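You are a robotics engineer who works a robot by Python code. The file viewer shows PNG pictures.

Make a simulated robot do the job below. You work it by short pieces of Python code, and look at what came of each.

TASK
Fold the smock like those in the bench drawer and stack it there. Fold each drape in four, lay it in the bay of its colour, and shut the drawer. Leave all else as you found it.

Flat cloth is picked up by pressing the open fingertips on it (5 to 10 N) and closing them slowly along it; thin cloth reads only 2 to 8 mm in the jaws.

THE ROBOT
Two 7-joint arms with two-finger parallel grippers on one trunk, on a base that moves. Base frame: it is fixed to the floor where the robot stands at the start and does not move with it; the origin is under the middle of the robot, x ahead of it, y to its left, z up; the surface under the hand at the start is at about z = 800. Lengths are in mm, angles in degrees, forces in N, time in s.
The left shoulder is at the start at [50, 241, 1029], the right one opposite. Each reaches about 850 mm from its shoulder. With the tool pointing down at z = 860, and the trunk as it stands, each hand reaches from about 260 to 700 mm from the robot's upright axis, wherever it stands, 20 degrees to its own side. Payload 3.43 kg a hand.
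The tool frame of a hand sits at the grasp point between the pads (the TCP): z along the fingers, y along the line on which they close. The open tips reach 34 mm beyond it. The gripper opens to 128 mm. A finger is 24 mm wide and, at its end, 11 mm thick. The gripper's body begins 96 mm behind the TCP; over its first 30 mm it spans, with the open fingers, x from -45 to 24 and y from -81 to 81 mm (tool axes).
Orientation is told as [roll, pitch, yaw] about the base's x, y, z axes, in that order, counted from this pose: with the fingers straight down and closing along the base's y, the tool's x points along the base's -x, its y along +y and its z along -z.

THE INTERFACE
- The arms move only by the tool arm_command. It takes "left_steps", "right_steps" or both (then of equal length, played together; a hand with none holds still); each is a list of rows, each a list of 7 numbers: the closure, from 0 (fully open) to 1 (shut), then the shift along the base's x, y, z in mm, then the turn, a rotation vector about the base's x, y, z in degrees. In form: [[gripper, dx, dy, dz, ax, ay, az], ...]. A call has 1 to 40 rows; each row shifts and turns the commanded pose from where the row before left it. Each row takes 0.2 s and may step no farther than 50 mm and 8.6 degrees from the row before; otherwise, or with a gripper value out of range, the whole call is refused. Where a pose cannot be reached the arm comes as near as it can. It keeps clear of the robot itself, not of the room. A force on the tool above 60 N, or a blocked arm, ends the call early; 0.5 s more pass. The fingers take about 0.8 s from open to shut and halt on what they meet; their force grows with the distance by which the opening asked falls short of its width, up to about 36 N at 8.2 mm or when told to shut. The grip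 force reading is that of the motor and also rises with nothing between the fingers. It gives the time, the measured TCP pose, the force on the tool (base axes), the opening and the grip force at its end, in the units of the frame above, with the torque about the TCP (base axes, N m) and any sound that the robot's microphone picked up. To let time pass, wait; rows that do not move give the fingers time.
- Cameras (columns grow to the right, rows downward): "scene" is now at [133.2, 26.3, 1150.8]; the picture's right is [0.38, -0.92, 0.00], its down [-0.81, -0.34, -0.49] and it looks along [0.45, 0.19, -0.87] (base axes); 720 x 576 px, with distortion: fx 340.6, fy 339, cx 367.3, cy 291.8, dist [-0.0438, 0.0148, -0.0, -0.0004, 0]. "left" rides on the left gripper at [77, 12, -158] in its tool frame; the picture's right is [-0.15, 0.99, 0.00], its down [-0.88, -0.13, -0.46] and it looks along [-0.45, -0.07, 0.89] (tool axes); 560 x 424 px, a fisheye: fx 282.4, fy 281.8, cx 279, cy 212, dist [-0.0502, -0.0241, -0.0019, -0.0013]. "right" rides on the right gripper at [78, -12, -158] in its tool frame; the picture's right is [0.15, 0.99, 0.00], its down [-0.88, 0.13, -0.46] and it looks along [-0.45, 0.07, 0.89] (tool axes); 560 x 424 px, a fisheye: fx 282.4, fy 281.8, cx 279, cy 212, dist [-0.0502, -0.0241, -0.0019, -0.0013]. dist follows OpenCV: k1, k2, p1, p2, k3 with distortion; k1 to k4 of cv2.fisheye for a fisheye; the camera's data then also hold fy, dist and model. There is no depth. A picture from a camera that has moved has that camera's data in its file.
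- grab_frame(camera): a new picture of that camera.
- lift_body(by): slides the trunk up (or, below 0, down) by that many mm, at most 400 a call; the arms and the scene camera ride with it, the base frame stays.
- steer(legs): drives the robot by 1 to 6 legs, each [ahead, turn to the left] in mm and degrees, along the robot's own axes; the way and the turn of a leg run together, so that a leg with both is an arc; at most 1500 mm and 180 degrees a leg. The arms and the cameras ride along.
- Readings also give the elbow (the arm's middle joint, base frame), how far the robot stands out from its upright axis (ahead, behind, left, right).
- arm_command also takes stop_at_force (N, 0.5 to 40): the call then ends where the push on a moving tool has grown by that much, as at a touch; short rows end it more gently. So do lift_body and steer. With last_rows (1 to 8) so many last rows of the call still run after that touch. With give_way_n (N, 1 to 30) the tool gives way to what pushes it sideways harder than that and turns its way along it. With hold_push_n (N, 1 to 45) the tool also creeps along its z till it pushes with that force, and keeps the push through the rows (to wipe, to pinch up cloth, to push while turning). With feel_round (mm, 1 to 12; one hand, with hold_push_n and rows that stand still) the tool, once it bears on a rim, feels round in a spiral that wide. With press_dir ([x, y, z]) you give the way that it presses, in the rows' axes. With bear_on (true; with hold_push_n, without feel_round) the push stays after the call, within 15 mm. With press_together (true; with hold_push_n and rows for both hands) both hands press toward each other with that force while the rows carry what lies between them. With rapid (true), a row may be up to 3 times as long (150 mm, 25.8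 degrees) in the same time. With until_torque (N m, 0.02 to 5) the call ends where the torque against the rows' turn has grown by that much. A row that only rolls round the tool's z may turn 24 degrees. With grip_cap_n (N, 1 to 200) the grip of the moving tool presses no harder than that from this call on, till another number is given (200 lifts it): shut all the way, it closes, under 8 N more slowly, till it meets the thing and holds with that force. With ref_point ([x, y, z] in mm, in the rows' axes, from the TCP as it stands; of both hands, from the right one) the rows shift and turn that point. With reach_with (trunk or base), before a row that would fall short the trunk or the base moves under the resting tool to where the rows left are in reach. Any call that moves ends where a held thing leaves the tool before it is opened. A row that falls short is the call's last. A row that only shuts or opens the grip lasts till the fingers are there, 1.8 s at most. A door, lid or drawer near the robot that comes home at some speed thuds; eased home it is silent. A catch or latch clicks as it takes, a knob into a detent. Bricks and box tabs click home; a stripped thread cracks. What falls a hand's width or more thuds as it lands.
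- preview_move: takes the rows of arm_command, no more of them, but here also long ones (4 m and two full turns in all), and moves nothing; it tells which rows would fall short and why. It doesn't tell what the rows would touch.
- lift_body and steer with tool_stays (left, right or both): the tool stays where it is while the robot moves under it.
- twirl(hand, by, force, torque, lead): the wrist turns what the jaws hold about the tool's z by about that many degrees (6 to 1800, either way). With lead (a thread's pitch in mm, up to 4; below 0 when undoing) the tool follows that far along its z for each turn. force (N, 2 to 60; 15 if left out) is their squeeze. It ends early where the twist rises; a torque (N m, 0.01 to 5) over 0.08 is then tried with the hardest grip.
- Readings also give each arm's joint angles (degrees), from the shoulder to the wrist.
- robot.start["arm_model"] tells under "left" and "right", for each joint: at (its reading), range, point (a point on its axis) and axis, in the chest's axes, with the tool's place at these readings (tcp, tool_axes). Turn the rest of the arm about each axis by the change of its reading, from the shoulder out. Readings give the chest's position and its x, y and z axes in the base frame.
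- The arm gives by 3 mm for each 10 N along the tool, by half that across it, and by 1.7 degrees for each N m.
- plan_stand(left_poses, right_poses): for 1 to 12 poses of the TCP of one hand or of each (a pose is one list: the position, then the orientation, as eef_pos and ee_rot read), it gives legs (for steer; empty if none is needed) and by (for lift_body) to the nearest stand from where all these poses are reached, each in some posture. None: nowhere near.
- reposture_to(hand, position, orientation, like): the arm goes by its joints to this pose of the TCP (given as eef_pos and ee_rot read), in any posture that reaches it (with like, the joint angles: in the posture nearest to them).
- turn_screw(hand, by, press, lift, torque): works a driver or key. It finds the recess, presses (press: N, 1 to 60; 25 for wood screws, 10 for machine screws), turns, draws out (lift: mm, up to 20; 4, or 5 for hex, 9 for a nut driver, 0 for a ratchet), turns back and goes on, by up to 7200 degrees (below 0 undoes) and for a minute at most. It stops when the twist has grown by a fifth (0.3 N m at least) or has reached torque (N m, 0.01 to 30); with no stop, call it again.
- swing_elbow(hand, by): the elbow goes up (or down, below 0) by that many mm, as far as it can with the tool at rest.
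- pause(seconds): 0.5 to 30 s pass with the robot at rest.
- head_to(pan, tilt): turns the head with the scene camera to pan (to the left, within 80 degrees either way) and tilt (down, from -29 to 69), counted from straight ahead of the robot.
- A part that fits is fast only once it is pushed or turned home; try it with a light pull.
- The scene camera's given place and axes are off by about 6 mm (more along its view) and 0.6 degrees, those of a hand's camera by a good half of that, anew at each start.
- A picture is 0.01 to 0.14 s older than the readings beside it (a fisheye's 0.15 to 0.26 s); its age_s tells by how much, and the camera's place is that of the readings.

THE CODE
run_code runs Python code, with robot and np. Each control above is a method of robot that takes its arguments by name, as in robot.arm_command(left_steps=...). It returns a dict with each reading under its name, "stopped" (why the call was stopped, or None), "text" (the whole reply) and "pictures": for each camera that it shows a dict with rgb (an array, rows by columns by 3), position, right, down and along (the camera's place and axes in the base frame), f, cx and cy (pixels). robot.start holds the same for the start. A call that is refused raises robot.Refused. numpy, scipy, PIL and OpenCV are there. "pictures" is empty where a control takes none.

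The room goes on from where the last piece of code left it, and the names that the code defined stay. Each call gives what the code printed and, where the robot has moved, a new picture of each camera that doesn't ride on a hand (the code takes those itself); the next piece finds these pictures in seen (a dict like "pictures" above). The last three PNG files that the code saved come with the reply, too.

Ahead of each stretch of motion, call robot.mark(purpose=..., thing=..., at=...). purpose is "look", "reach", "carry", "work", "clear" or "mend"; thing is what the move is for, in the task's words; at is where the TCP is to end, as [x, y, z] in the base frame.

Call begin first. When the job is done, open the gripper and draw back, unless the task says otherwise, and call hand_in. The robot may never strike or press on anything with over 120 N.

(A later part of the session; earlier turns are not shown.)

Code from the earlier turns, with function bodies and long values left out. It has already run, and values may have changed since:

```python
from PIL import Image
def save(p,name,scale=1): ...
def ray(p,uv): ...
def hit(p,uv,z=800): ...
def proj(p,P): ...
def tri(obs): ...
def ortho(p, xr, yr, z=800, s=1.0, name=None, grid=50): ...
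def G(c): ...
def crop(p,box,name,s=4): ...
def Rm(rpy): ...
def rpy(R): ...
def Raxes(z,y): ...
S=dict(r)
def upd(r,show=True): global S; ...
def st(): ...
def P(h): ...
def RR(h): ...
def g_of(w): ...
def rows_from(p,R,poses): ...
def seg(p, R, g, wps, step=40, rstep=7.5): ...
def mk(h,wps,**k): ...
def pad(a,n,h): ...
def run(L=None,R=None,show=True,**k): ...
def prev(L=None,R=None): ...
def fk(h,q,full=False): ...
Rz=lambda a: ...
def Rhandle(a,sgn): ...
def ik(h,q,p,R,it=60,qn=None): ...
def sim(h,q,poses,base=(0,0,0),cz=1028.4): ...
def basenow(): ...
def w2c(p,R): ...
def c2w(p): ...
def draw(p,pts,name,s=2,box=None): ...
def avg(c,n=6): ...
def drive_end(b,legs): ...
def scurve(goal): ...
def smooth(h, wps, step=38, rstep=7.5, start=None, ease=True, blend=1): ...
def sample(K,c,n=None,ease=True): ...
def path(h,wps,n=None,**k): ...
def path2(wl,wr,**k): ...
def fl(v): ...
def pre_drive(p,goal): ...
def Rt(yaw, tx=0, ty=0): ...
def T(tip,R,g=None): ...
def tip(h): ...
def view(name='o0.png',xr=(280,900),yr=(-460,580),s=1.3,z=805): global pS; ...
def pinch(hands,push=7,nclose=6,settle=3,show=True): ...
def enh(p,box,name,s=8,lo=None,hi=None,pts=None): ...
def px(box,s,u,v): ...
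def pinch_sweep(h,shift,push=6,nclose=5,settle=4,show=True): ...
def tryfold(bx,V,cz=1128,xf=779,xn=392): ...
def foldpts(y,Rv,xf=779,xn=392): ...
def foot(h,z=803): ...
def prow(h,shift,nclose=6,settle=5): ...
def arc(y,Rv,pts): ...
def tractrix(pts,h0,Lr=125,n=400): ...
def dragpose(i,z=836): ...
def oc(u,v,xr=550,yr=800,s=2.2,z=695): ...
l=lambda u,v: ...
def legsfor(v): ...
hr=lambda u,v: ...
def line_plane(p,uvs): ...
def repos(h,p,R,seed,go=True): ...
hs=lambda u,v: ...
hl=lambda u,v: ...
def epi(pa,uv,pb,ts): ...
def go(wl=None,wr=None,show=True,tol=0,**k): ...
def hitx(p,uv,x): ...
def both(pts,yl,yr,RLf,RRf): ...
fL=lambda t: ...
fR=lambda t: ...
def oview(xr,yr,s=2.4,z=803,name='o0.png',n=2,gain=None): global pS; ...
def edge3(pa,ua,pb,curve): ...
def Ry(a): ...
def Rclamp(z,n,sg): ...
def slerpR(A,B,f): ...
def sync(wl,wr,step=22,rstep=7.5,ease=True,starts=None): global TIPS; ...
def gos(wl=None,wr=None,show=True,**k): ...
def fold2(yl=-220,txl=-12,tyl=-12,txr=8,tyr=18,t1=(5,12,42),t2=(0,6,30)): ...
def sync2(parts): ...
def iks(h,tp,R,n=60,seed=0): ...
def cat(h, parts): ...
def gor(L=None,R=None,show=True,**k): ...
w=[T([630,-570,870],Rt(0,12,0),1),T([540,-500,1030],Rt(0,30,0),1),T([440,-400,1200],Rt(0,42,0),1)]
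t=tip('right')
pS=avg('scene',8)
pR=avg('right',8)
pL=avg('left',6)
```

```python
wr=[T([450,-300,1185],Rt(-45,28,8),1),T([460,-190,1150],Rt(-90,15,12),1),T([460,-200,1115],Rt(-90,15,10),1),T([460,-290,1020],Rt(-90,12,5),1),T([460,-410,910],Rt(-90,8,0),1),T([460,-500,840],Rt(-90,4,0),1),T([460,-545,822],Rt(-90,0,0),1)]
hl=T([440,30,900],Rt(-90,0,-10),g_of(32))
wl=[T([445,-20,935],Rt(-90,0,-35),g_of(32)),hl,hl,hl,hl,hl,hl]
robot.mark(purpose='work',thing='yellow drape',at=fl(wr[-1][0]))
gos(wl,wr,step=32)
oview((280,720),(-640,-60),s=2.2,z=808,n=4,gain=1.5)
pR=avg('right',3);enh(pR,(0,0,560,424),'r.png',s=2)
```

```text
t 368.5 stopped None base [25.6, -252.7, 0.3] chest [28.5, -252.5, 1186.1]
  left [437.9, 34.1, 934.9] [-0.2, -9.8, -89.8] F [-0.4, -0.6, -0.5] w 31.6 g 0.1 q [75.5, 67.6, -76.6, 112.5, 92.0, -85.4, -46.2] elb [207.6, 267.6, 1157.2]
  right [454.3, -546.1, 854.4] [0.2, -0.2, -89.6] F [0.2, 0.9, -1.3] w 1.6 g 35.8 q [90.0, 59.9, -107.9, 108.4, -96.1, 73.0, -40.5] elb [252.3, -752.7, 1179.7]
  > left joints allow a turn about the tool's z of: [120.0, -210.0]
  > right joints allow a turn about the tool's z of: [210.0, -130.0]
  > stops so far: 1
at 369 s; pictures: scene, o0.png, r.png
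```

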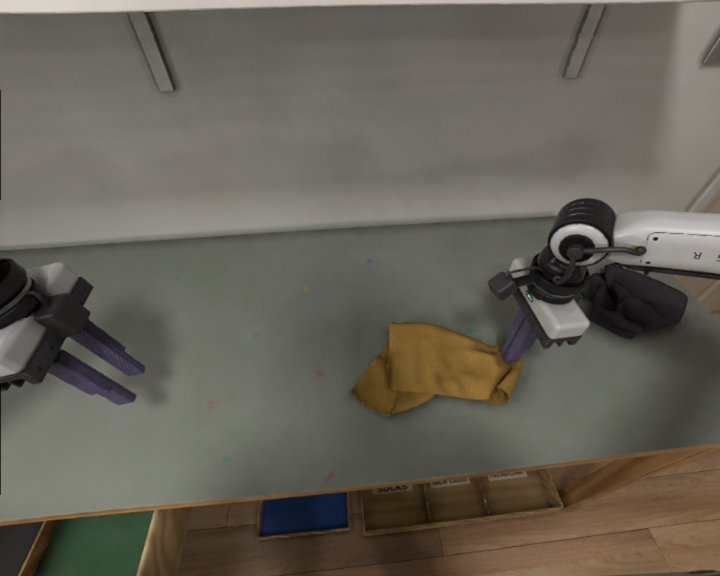

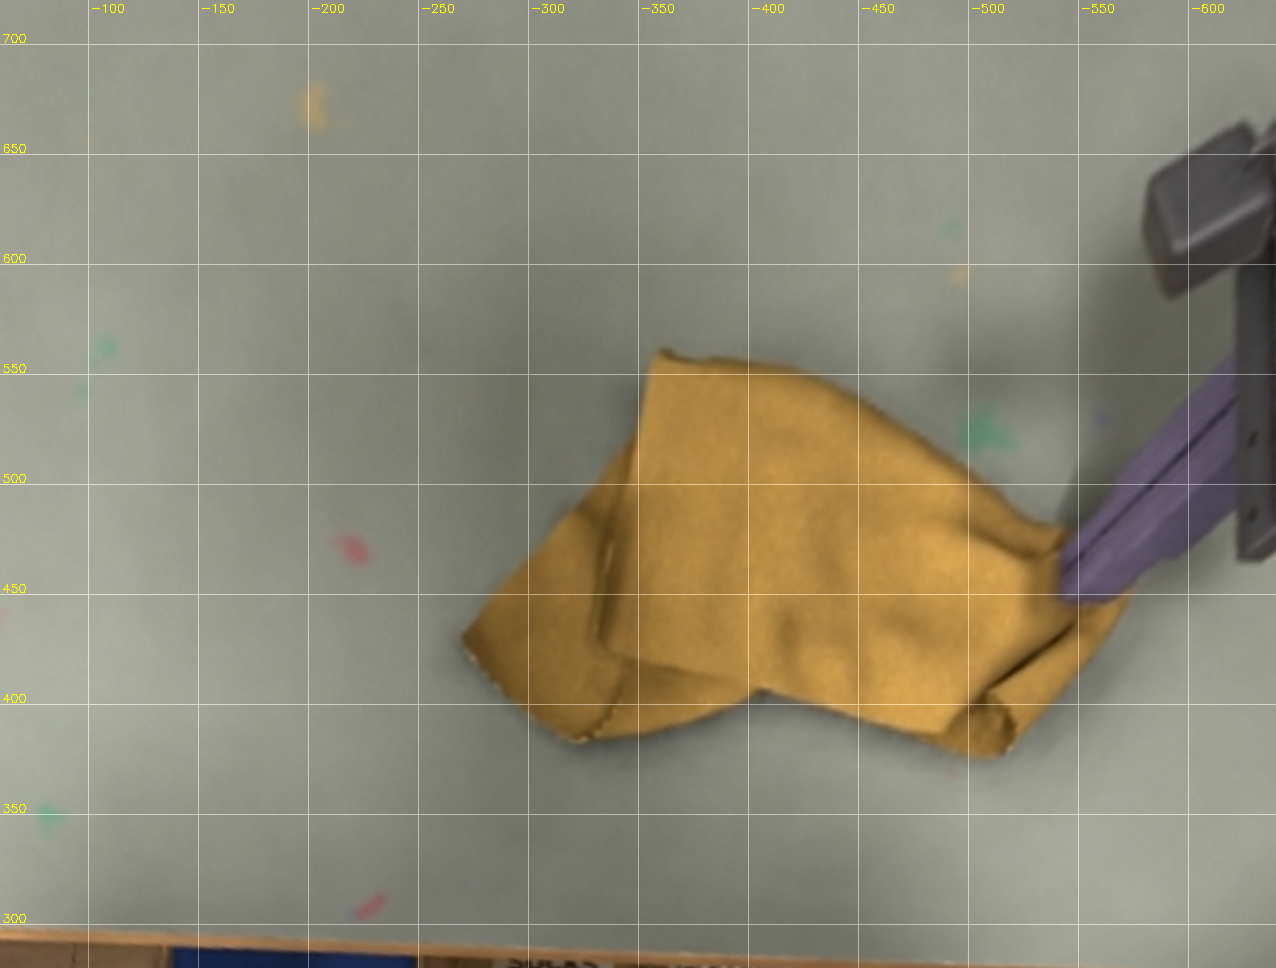

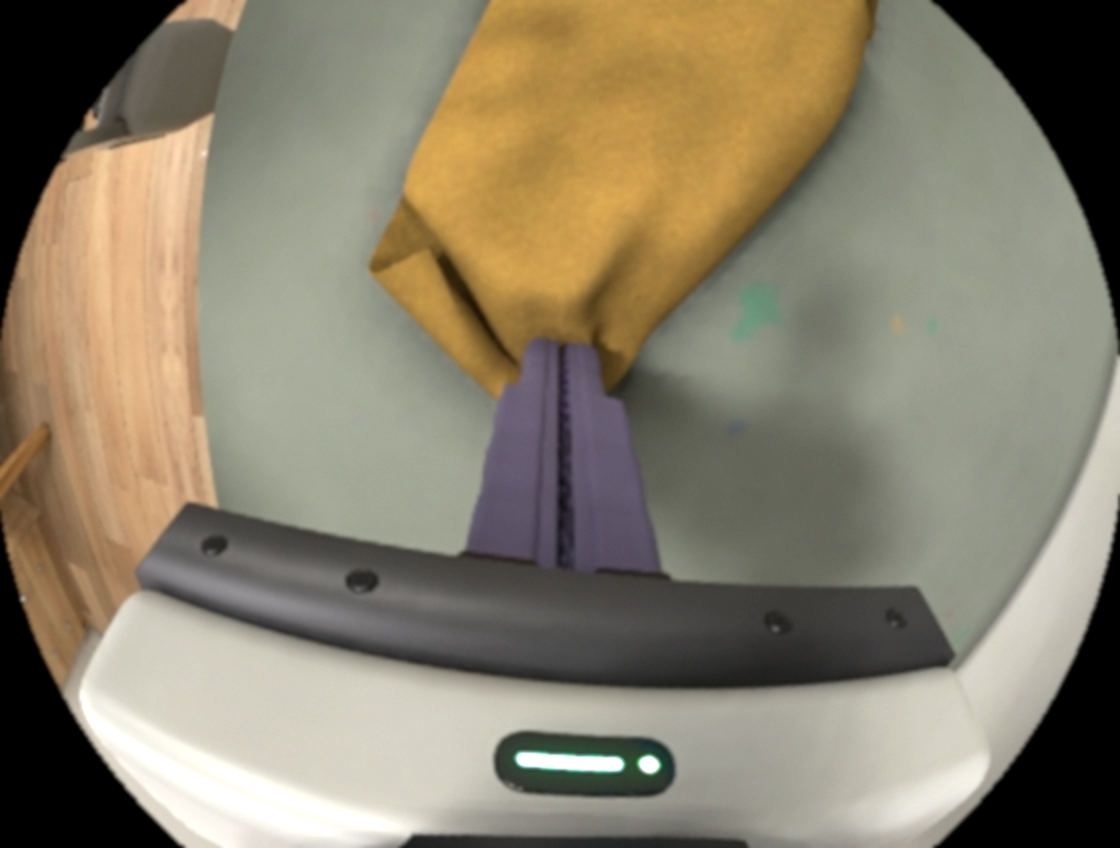

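```python
pS=avg('scene',12);enh(pS,(340,310,450,425),'s.png',s=9,hi=140)
```

```text
at 369 s; pictures: s.png
```

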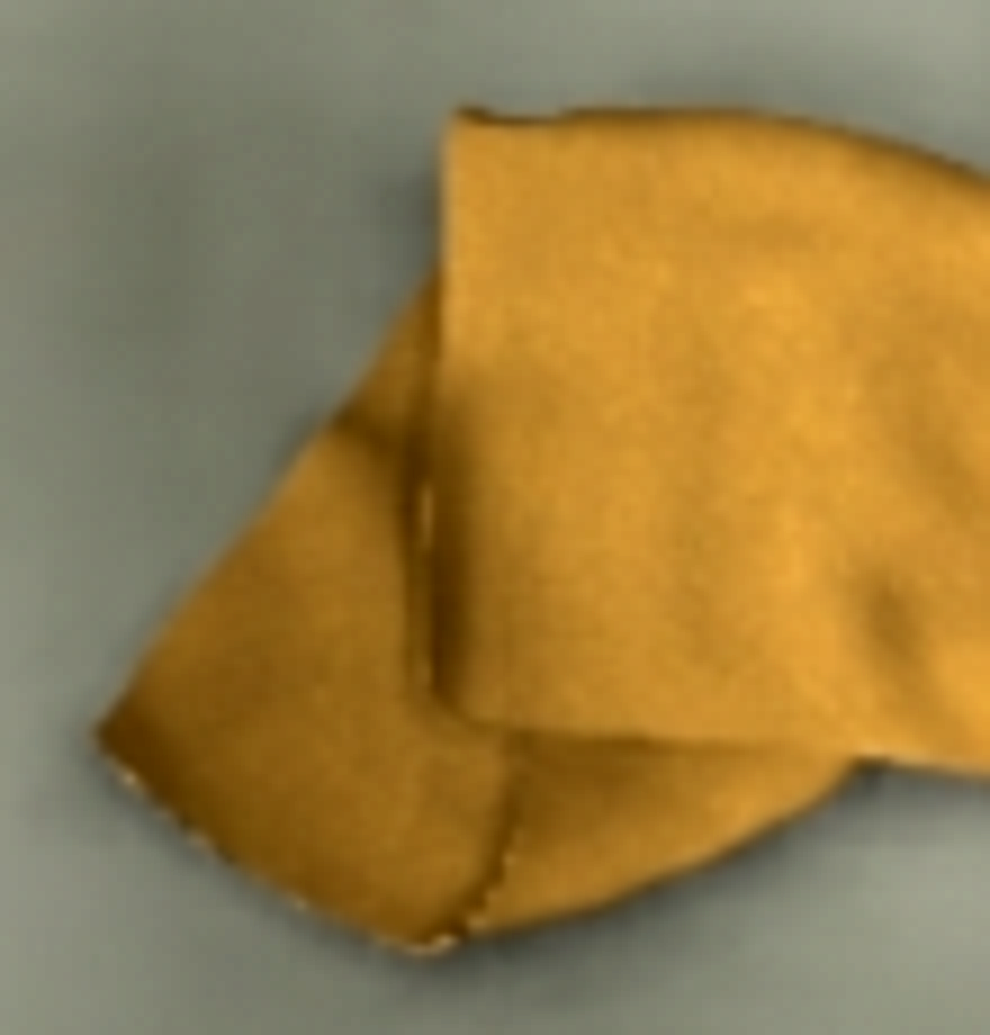

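```python
robot.mark(purpose='reach',thing='yellow drape',at=[440,-354,866])
Rr_=cat('right',[([T([455,-548,822],Rt(-90),g_of(20)),T([455,-548,835],Rt(-91),g_of(24))],dict(step=5,ease=False)),([T([452,-500,880],Rt(-108),g_of(24)),T([442,-380,872],Rt(-140),g_of(23)),T([440,-354,840],Rt(-147),g_of(23))],dict(step=32))])
gor(None,Rr_)
pR=avg('right',6);enh(pR,(180,60,420,260),'r.png',s=5,pts=foot('right',808))
im=ortho(pR,(370,500),(-410,-250),808,7,None,grid=20).astype(float);Image.fromarray(np.clip((im-10)*1.4,0,255).astype(np.uint8)).save('o0.png')
```

```text
t 371.7 stopped None base [25.6, -252.7, 0.3] chest [28.5, -252.6, 1185.2]
  left [437.9, 33.9, 935.0] [-0.2, -9.7, -89.9] F [-0.9, 0.6, 0.6] w 31.6 g 0.0 q [75.5, 67.6, -76.3, 112.5, 92.1, -85.6, -46.1] elb [209.4, 266.8, 1156.5]
  right [441.3, -356.0, 872.4] [-0.1, -0.2, -147.1] F [-1.0, -1.7, -0.4] w 23.9 g 0.0 q [91.2, 30.4, -105.6, 106.6, -93.2, 75.3, 43.8] elb [355.5, -631.5, 1186.3]
  > right joints allow a turn about the tool's z of: [130.0, -210.0]
  > stops so far: 1
at 372 s; pictures: scene, r.png, o0.png
```

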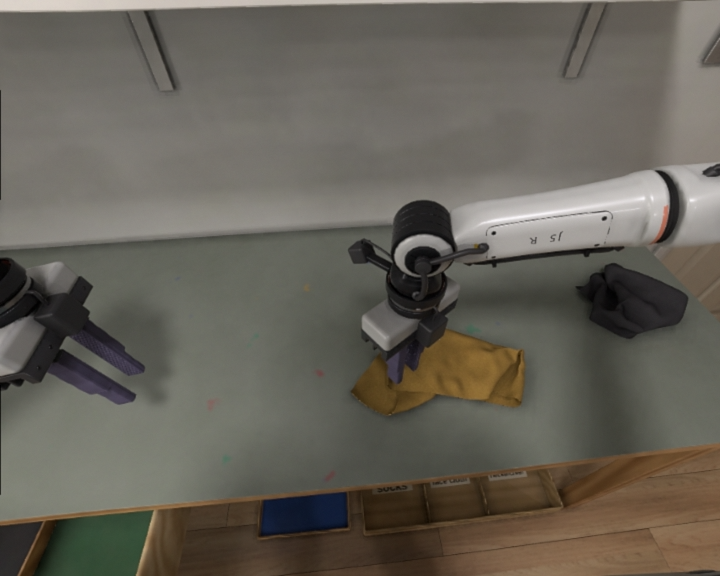

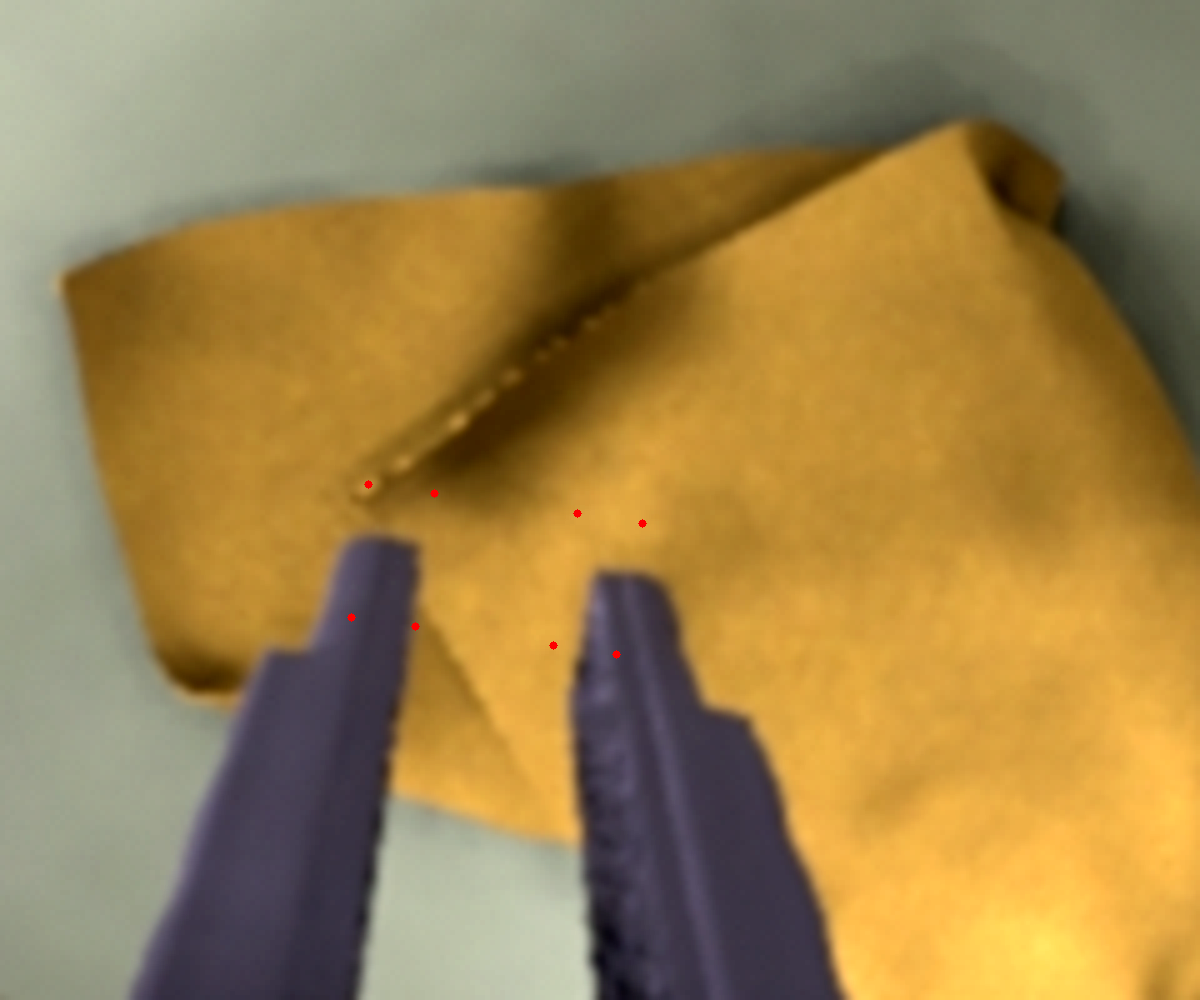

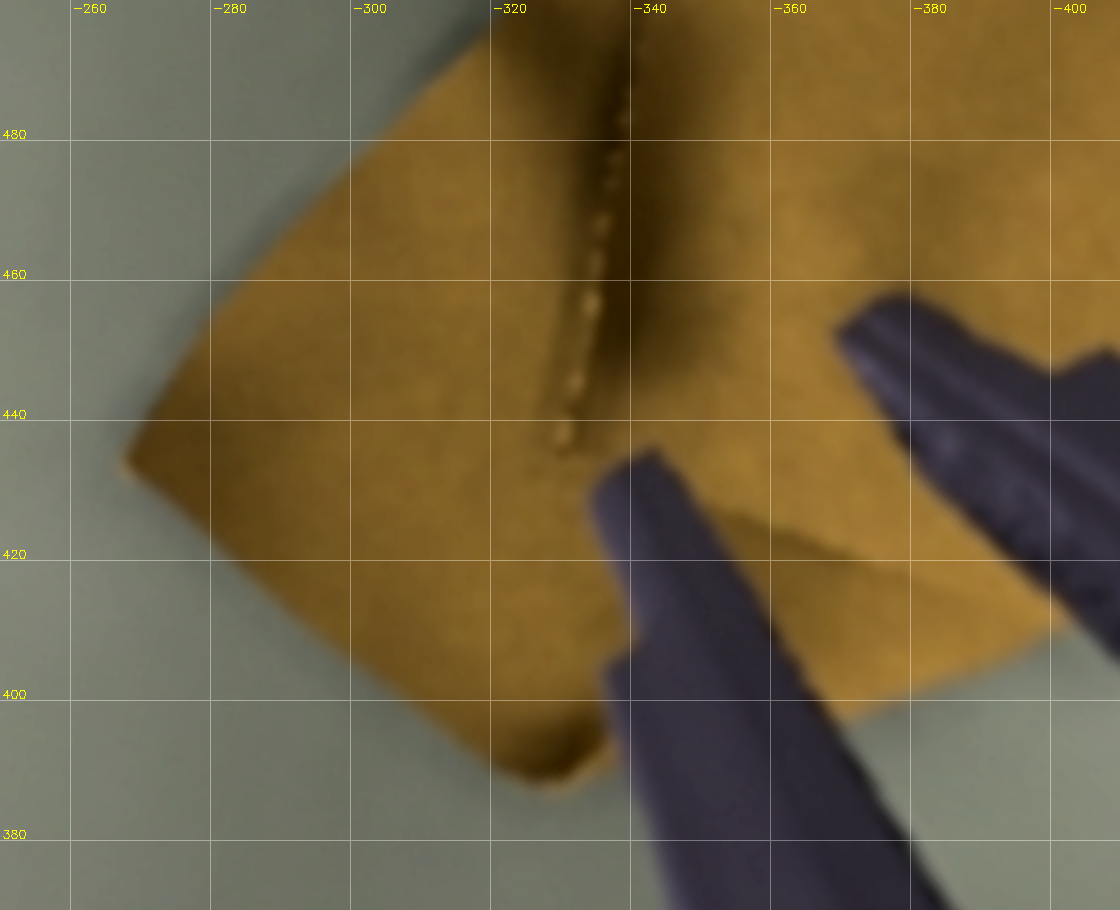

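```python
ok=gos(None,[T([452,-356,812],Rt(-147),g_of(23))],step=12,show=False)
if ok:
    pinch('right',push=7,nclose=6,settle=5)
    print(tip('right'))
pR=avg('right',3);enh(pR,(180,60,420,260),'r.png',s=5)
```

```text
t 377.2 stopped None base [25.6, -252.7, 0.3] chest [28.1, -252.5, 1185.2]
  left [437.3, 35.0, 935.2] [-0.2, -9.7, -89.9] F [-0.1, -0.1, -0.6] w 31.6 g 0.1 q [75.5, 67.6, -76.3, 112.6, 92.1, -85.6, -46.1] elb [209.4, 266.8, 1156.5]
  right [453.3, -355.3, 836.8] [0.3, 0.1, -147.0] F [1.3, -1.0, 7.0] w 2.0 g 35.8 q [87.2, 28.6, -107.4, 102.0, -96.8, 72.4, 42.2] elb [361.8, -624.9, 1164.4]
  > right joints allow a turn about the tool's z of: [130.0, -210.0]
  > stops so far: 1
[ 453.44672516 -355.41698339  802.80051785]
at 377 s; pictures: scene, r.png
```

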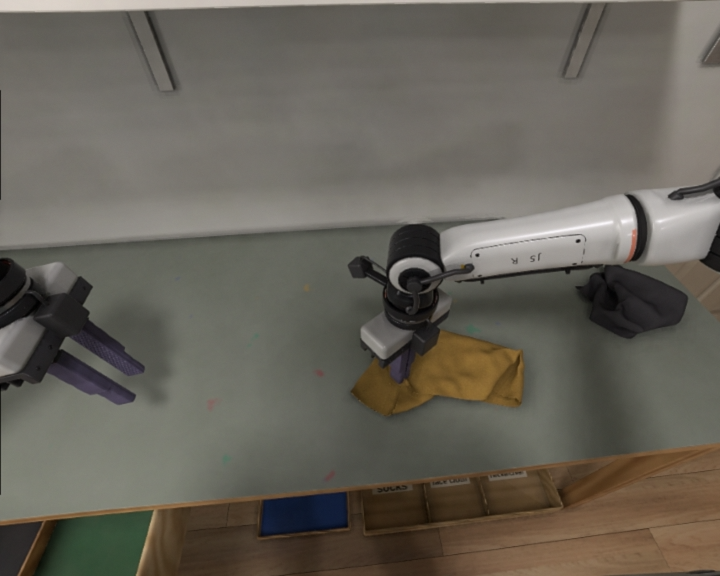

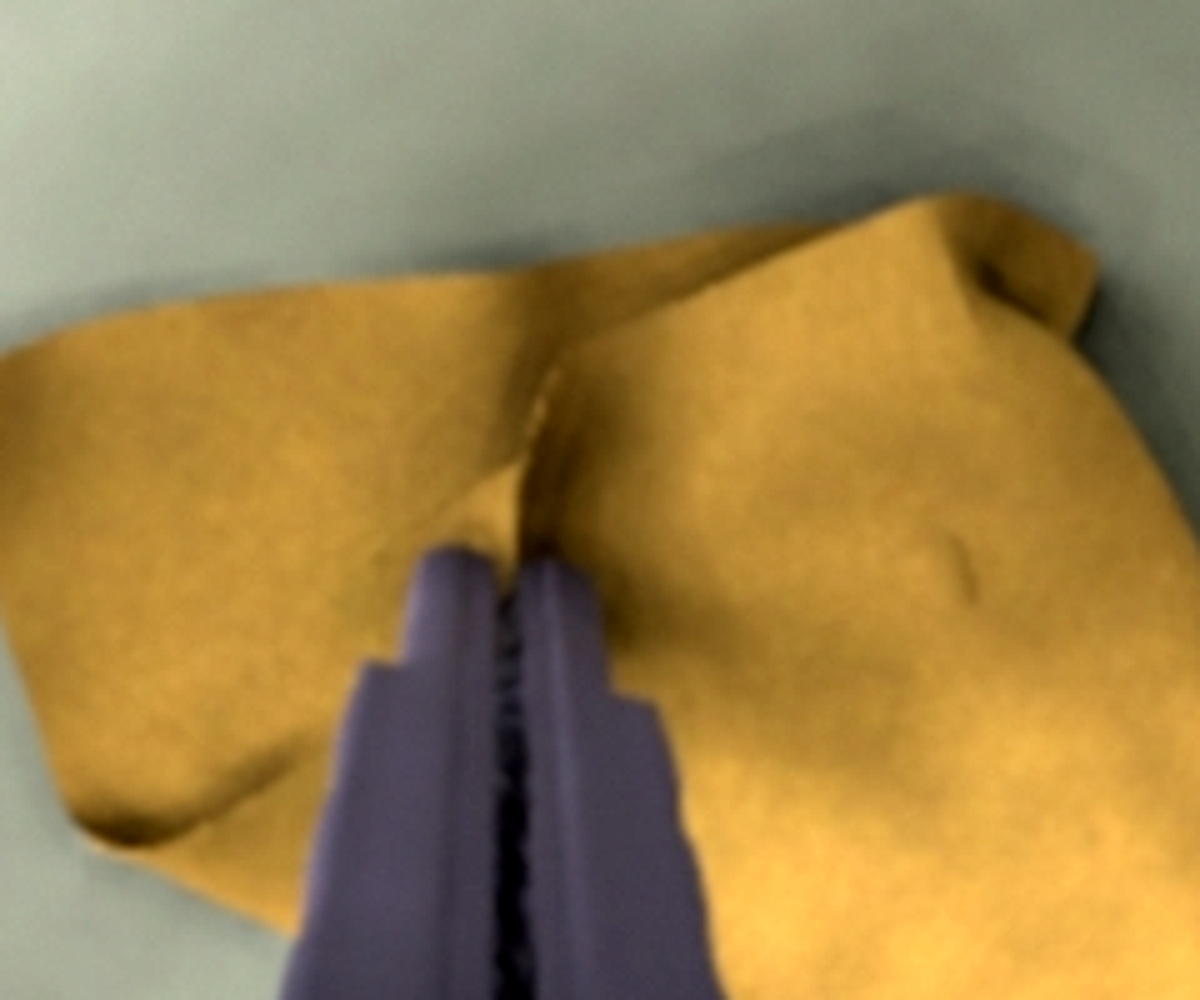

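```python
wr=[T([470,-390,870],Rt(-135,0,6),1),T([495,-455,915],Rt(-115,0,16),1),T([500,-470,925],Rt(-108,0,20),1)]
wl=[T([438,-60,895],Rt(-60,0,-6),g_of(26)),T([435,-235,872],Rt(-8,0,0),g_of(23)),T([435,-294,838],Rt(6),g_of(23))]
robot.mark(purpose='reach',thing='yellow drape',at=[435,-294,872])
gos(wl,wr,step=34)
pL=avg('left',6);enh(pL,(160,60,400,260),'l.png',s=5,pts=foot('left',804))
oview((280,720),(-640,-60),s=2.2,z=808,n=3,gain=1.5)
```

```text
t 380.8 stopped None base [25.6, -252.7, 0.3] chest [28.5, -252.4, 1185.5]
  left [436.0, -294.4, 868.7] [0.2, -0.2, 6.0] F [0.1, -0.3, -0.1] w 23.2 g 0.1 q [73.7, 5.1, -85.9, 88.2, 73.6, -92.3, 87.9] elb [374.6, -1.9, 1098.1]
  right [500.0, -481.7, 952.4] [-7.2, 18.9, -109.3] F [0.2, -0.5, 0.5] w 2.0 g 36.2 q [90.8, 57.8, -93.1, 98.5, -73.8, 74.9, -33.4] elb [263.8, -745.7, 1184.8]
  > left joints allow a turn about the tool's z of: [260.0, -100.0]
  > right joints allow a turn about the tool's z of: [210.0, -140.0]
  > stops so far: 1
at 381 s; pictures: scene, l.png, o0.png
```

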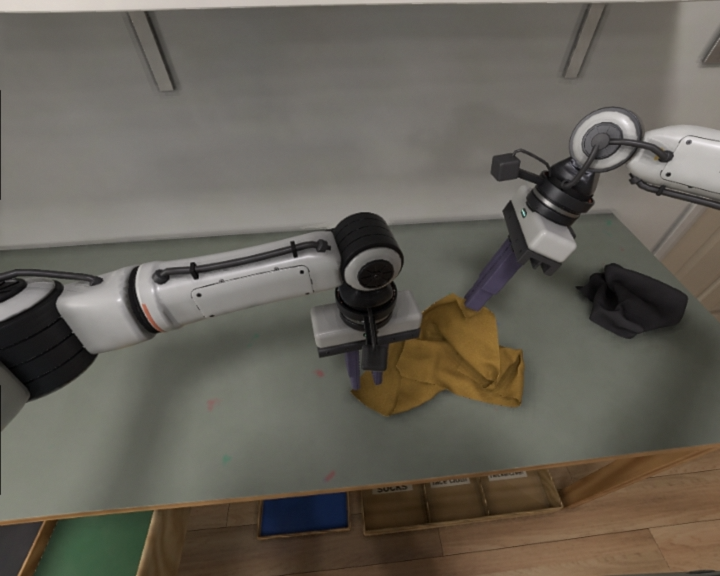

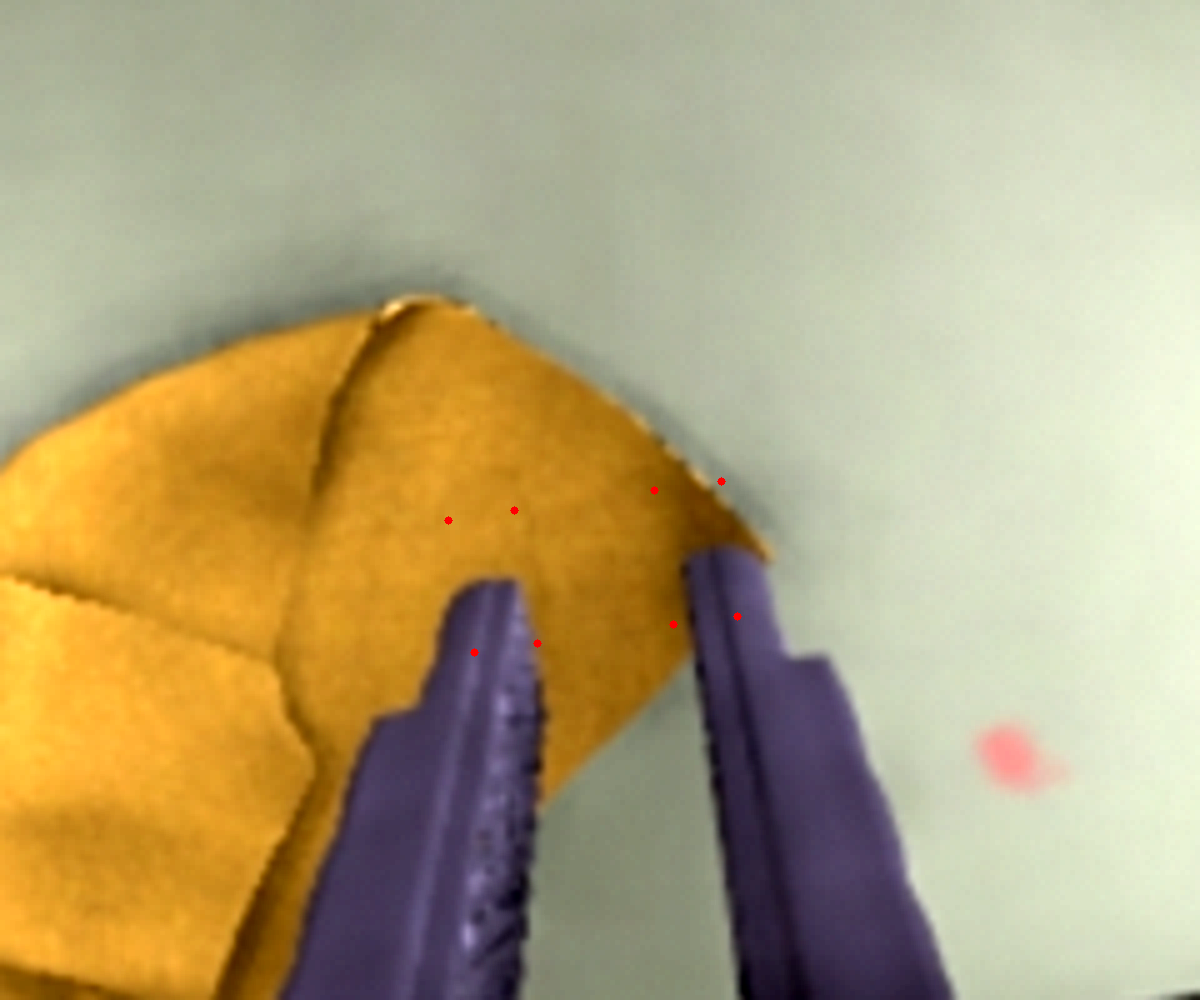

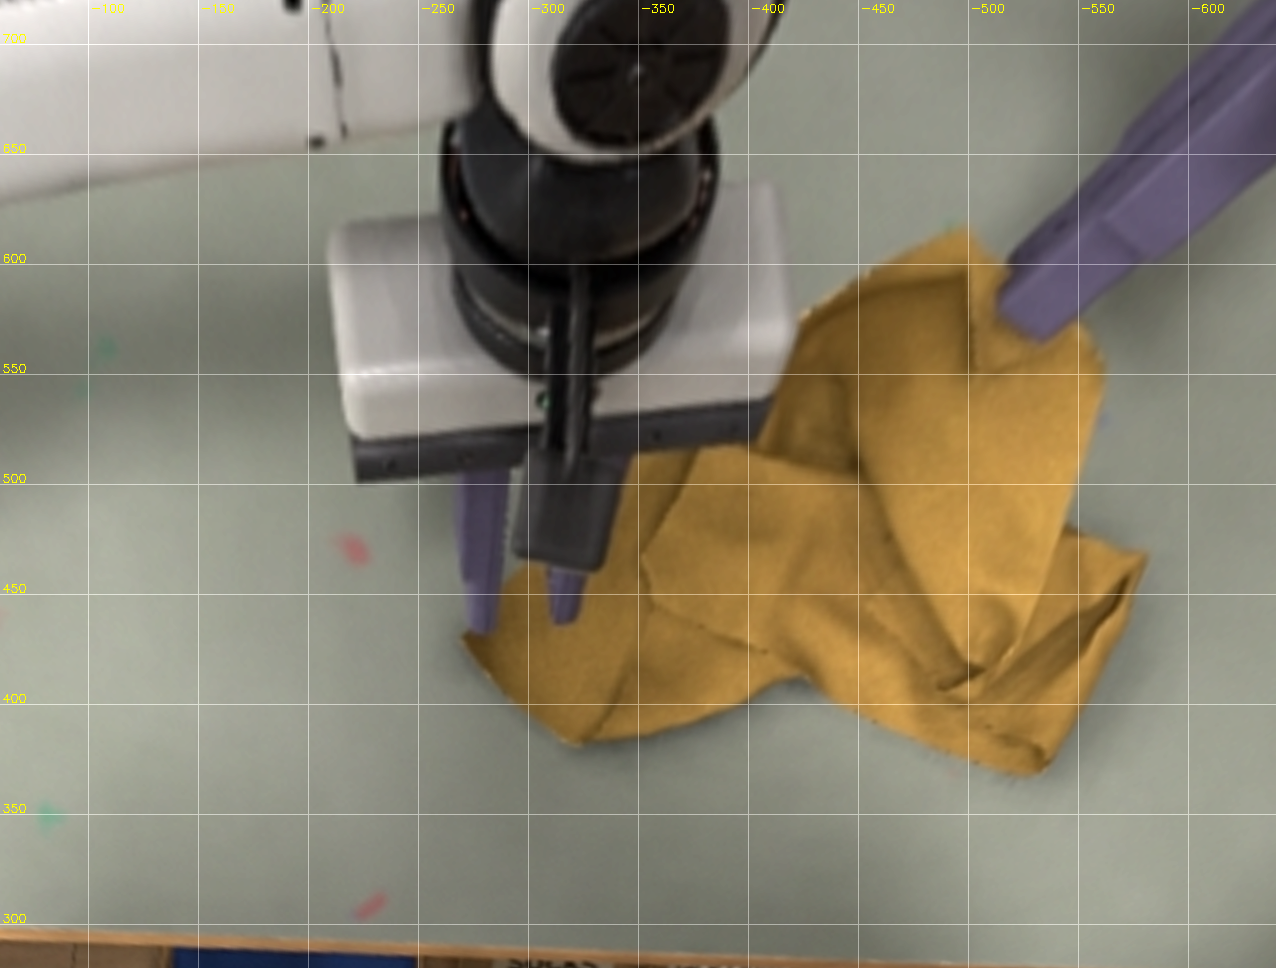

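```python
ok=gos([T([436,-296,808],Rt(6),g_of(23))],None,step=12,show=False)
if ok:
    pinch('left',push=7,nclose=6,settle=4)
    print(tip('left'))
wl=[T([440,-265,880],Rt(-15,4,-4),1),T([450,-185,1030],Rt(-60,14,-10),1),T([450,-140,1180],Rt(-90,22,-14),1)]
wr=[T([490,-455,960],Rt(-102,4,18),1),T([465,-405,1060],Rt(-94,14,16),1),T([450,-372,1180],Rt(-90,22,14),1)]
if ok and S['left_width']>1:
    robot.mark(purpose='work',thing='yellow drape',at=fl(wr[-1][0]))
    gos(wl,wr,step=34)
pS=avg('scene',4);Image.fromarray(pS['rgb']).resize((1440,1152),Image.BICUBIC).save('s.png')
pL=avg('left',3);enh(pL,(0,0,560,424),'l.png',s=2)
pR=avg('right',3);enh(pR,(0,0,560,424),'r.png',s=2)
```

```text
t 386.3 stopped None base [25.6, -252.7, 0.3] chest [28.1, -252.4, 1185.5]
  left [435.5, -296.3, 834.8] [0.1, -0.2, 5.7] F [-1.1, 0.7, 6.2] w 0.1 g 28.1 q [70.4, 4.9, -87.9, 86.3, 70.4, -89.2, 86.6] elb [367.5, -3.6, 1082.3]
  right [499.7, -481.5, 952.6] [-7.1, 19.0, -109.3] F [-0.1, -0.2, 0.1] w 2.0 g 35.5 q [90.8, 57.8, -93.1, 98.5, -73.8, 74.9, -33.3] elb [263.8, -745.7, 1184.8]
  > left joints allow a turn about the tool's z of: [260.0, -100.0]
  > stops so far: 1
[ 435.6122014  -296.22916478  800.80025892]
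at 386 s; pictures: scene, s.png, l.png, r.png
```

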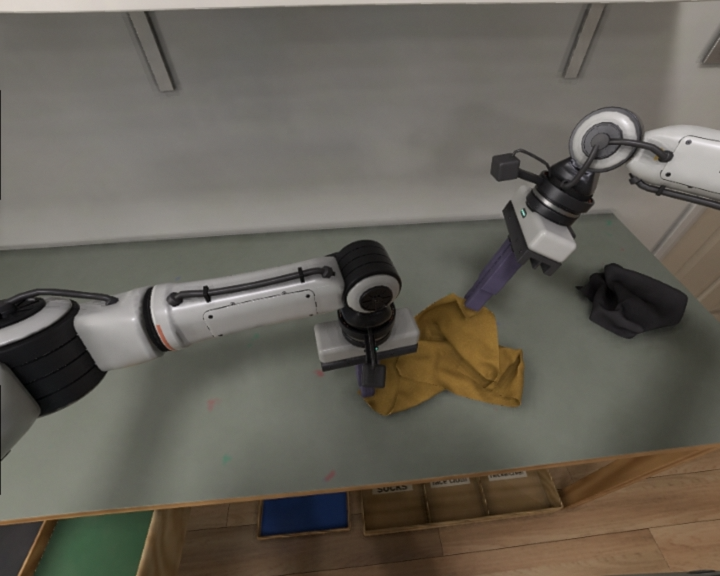

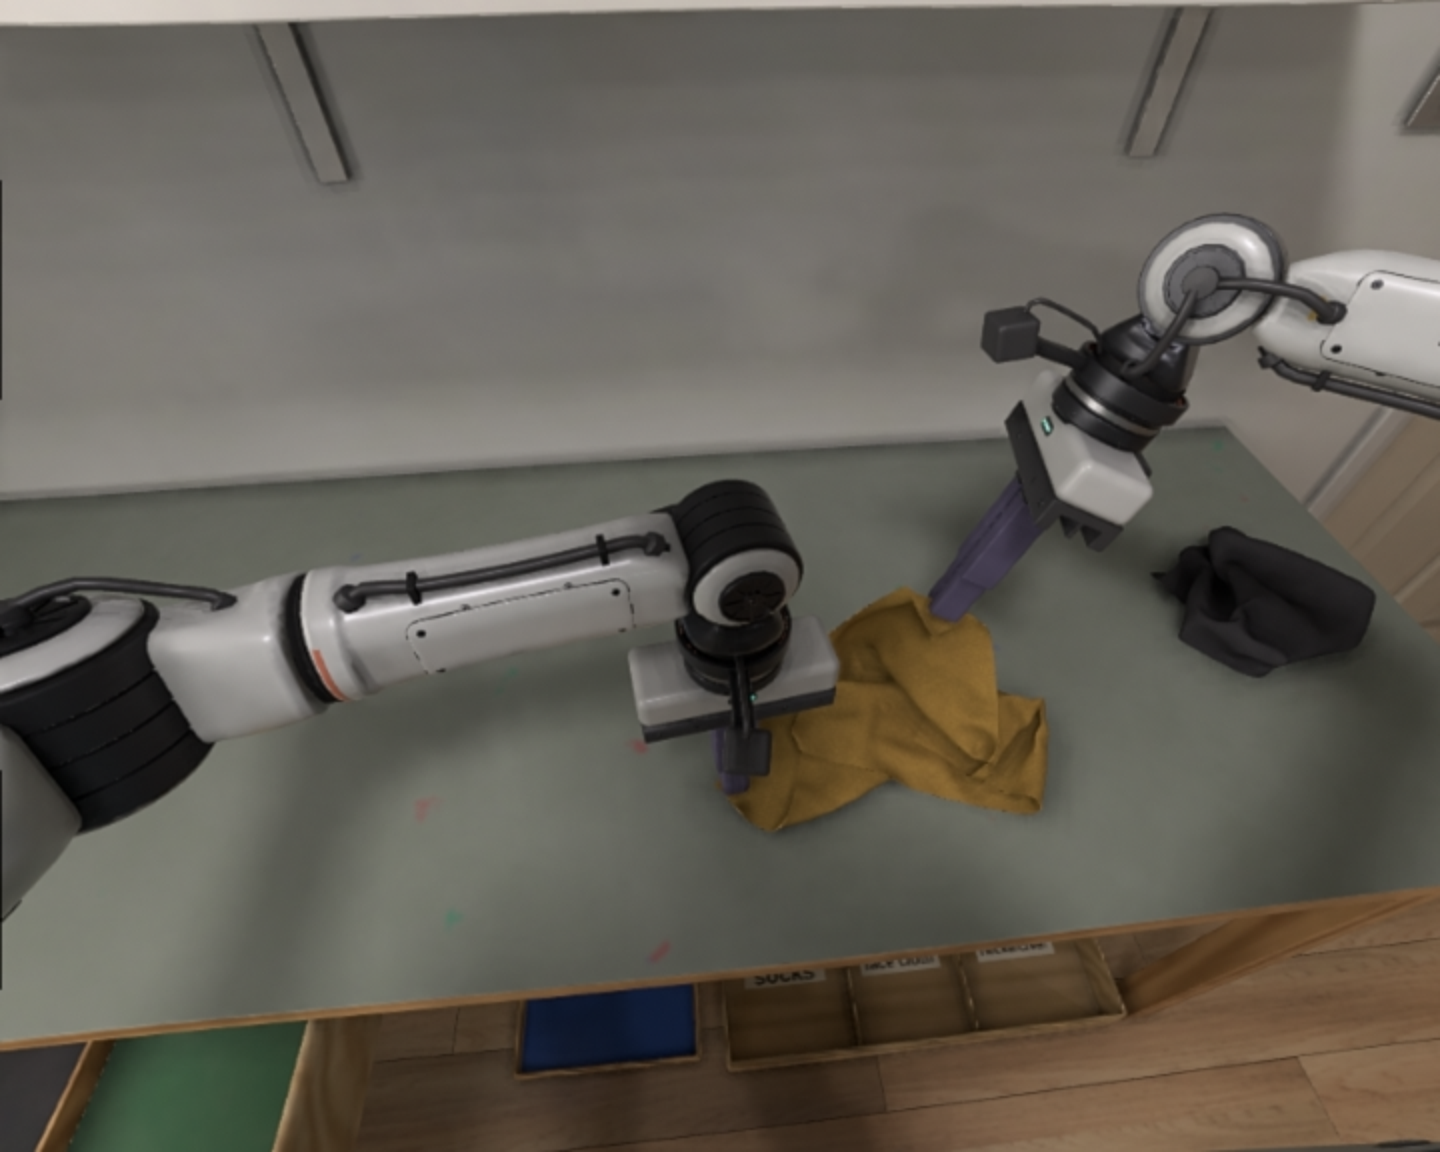

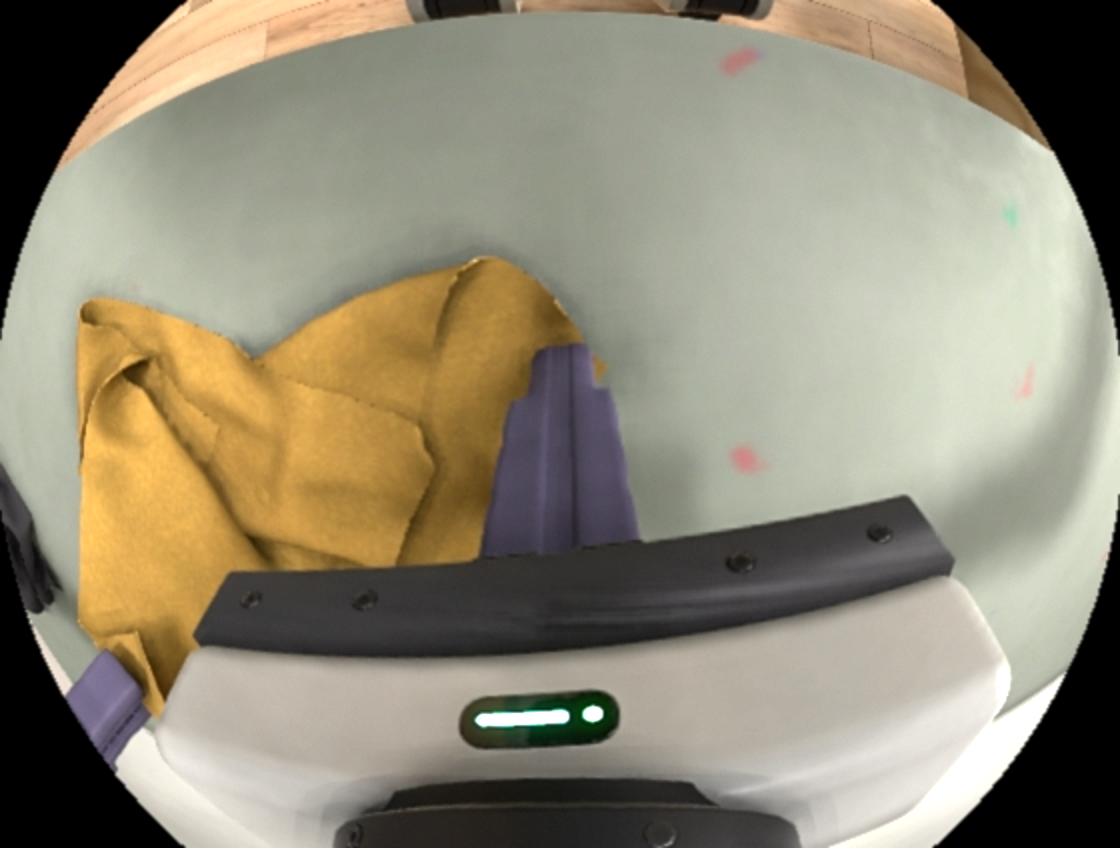

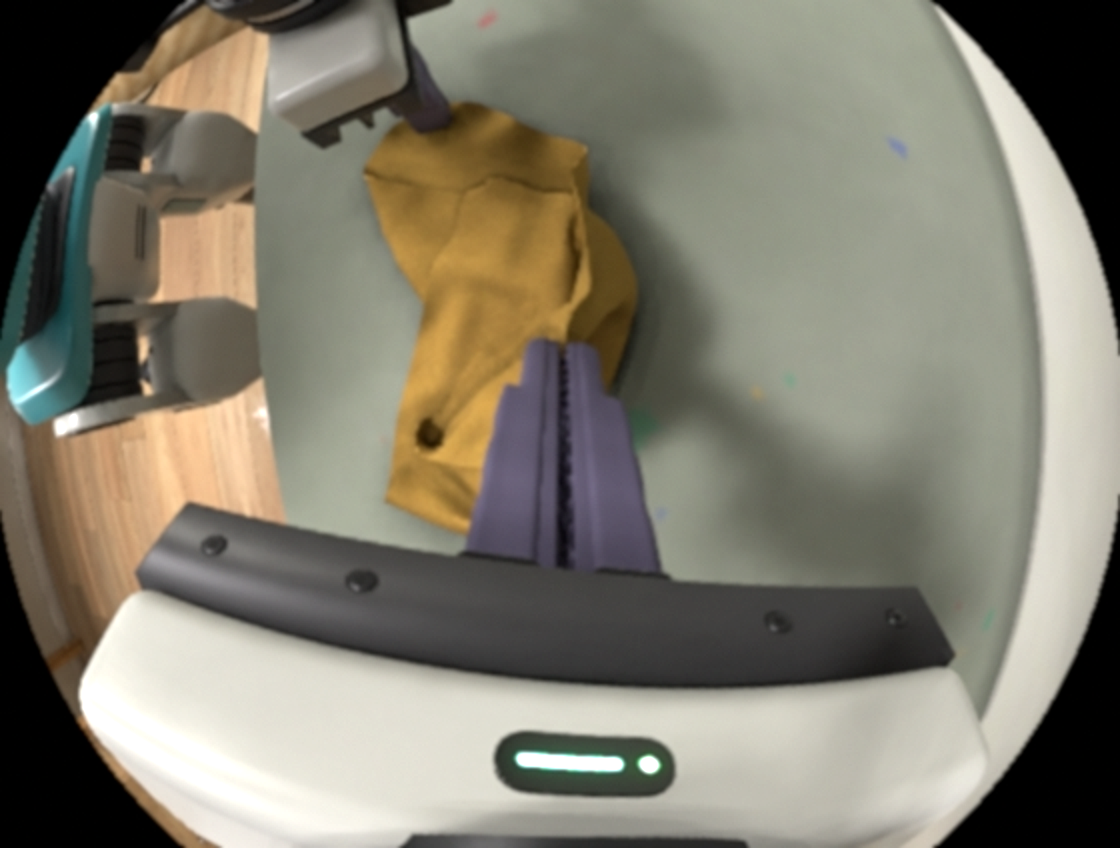

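```python
robot.mark(purpose='mend',thing='yellow drape',at=[436,-308,845])
gos([T([435.5,-296,811],Rt(6),1),T([437,-306,813],Rt(6),g_of(34))],None,step=5,ease=False)
pL=avg('left',6);enh(pL,(160,60,400,260),'l.png',s=5,pts=foot('left',803))
im=ortho(pL,(370,500),(-380,-240),804,7,None,grid=20).astype(float);Image.fromarray(np.clip((im-10)*1.4,0,255).astype(np.uint8)).save('o0.png')
```

```text
t 387.9 stopped None base [25.6, -252.7, 0.3] chest [28.5, -252.5, 1185.5]
  left [436.4, -305.3, 844.4] [-0.3, 0.6, 6.1] F [0.6, -0.1, -0.6] w 34.2 g 0.0 q [70.9, 3.4, -86.8, 84.7, 71.4, -90.0, 86.6] elb [368.3, -11.9, 1084.1]
  right [500.0, -481.6, 952.5] [-7.1, 19.0, -109.3] F [-0.4, 0.1, 0.0] w 2.0 g 35.9 q [90.8, 57.8, -93.1, 98.5, -73.8, 74.9, -33.3] elb [262.1, -744.7, 1188.8]
  > left joints allow a turn about the tool's z of: [260.0, -100.0]
  > stops so far: 1
at 388 s; pictures: scene, l.png, o0.png
```

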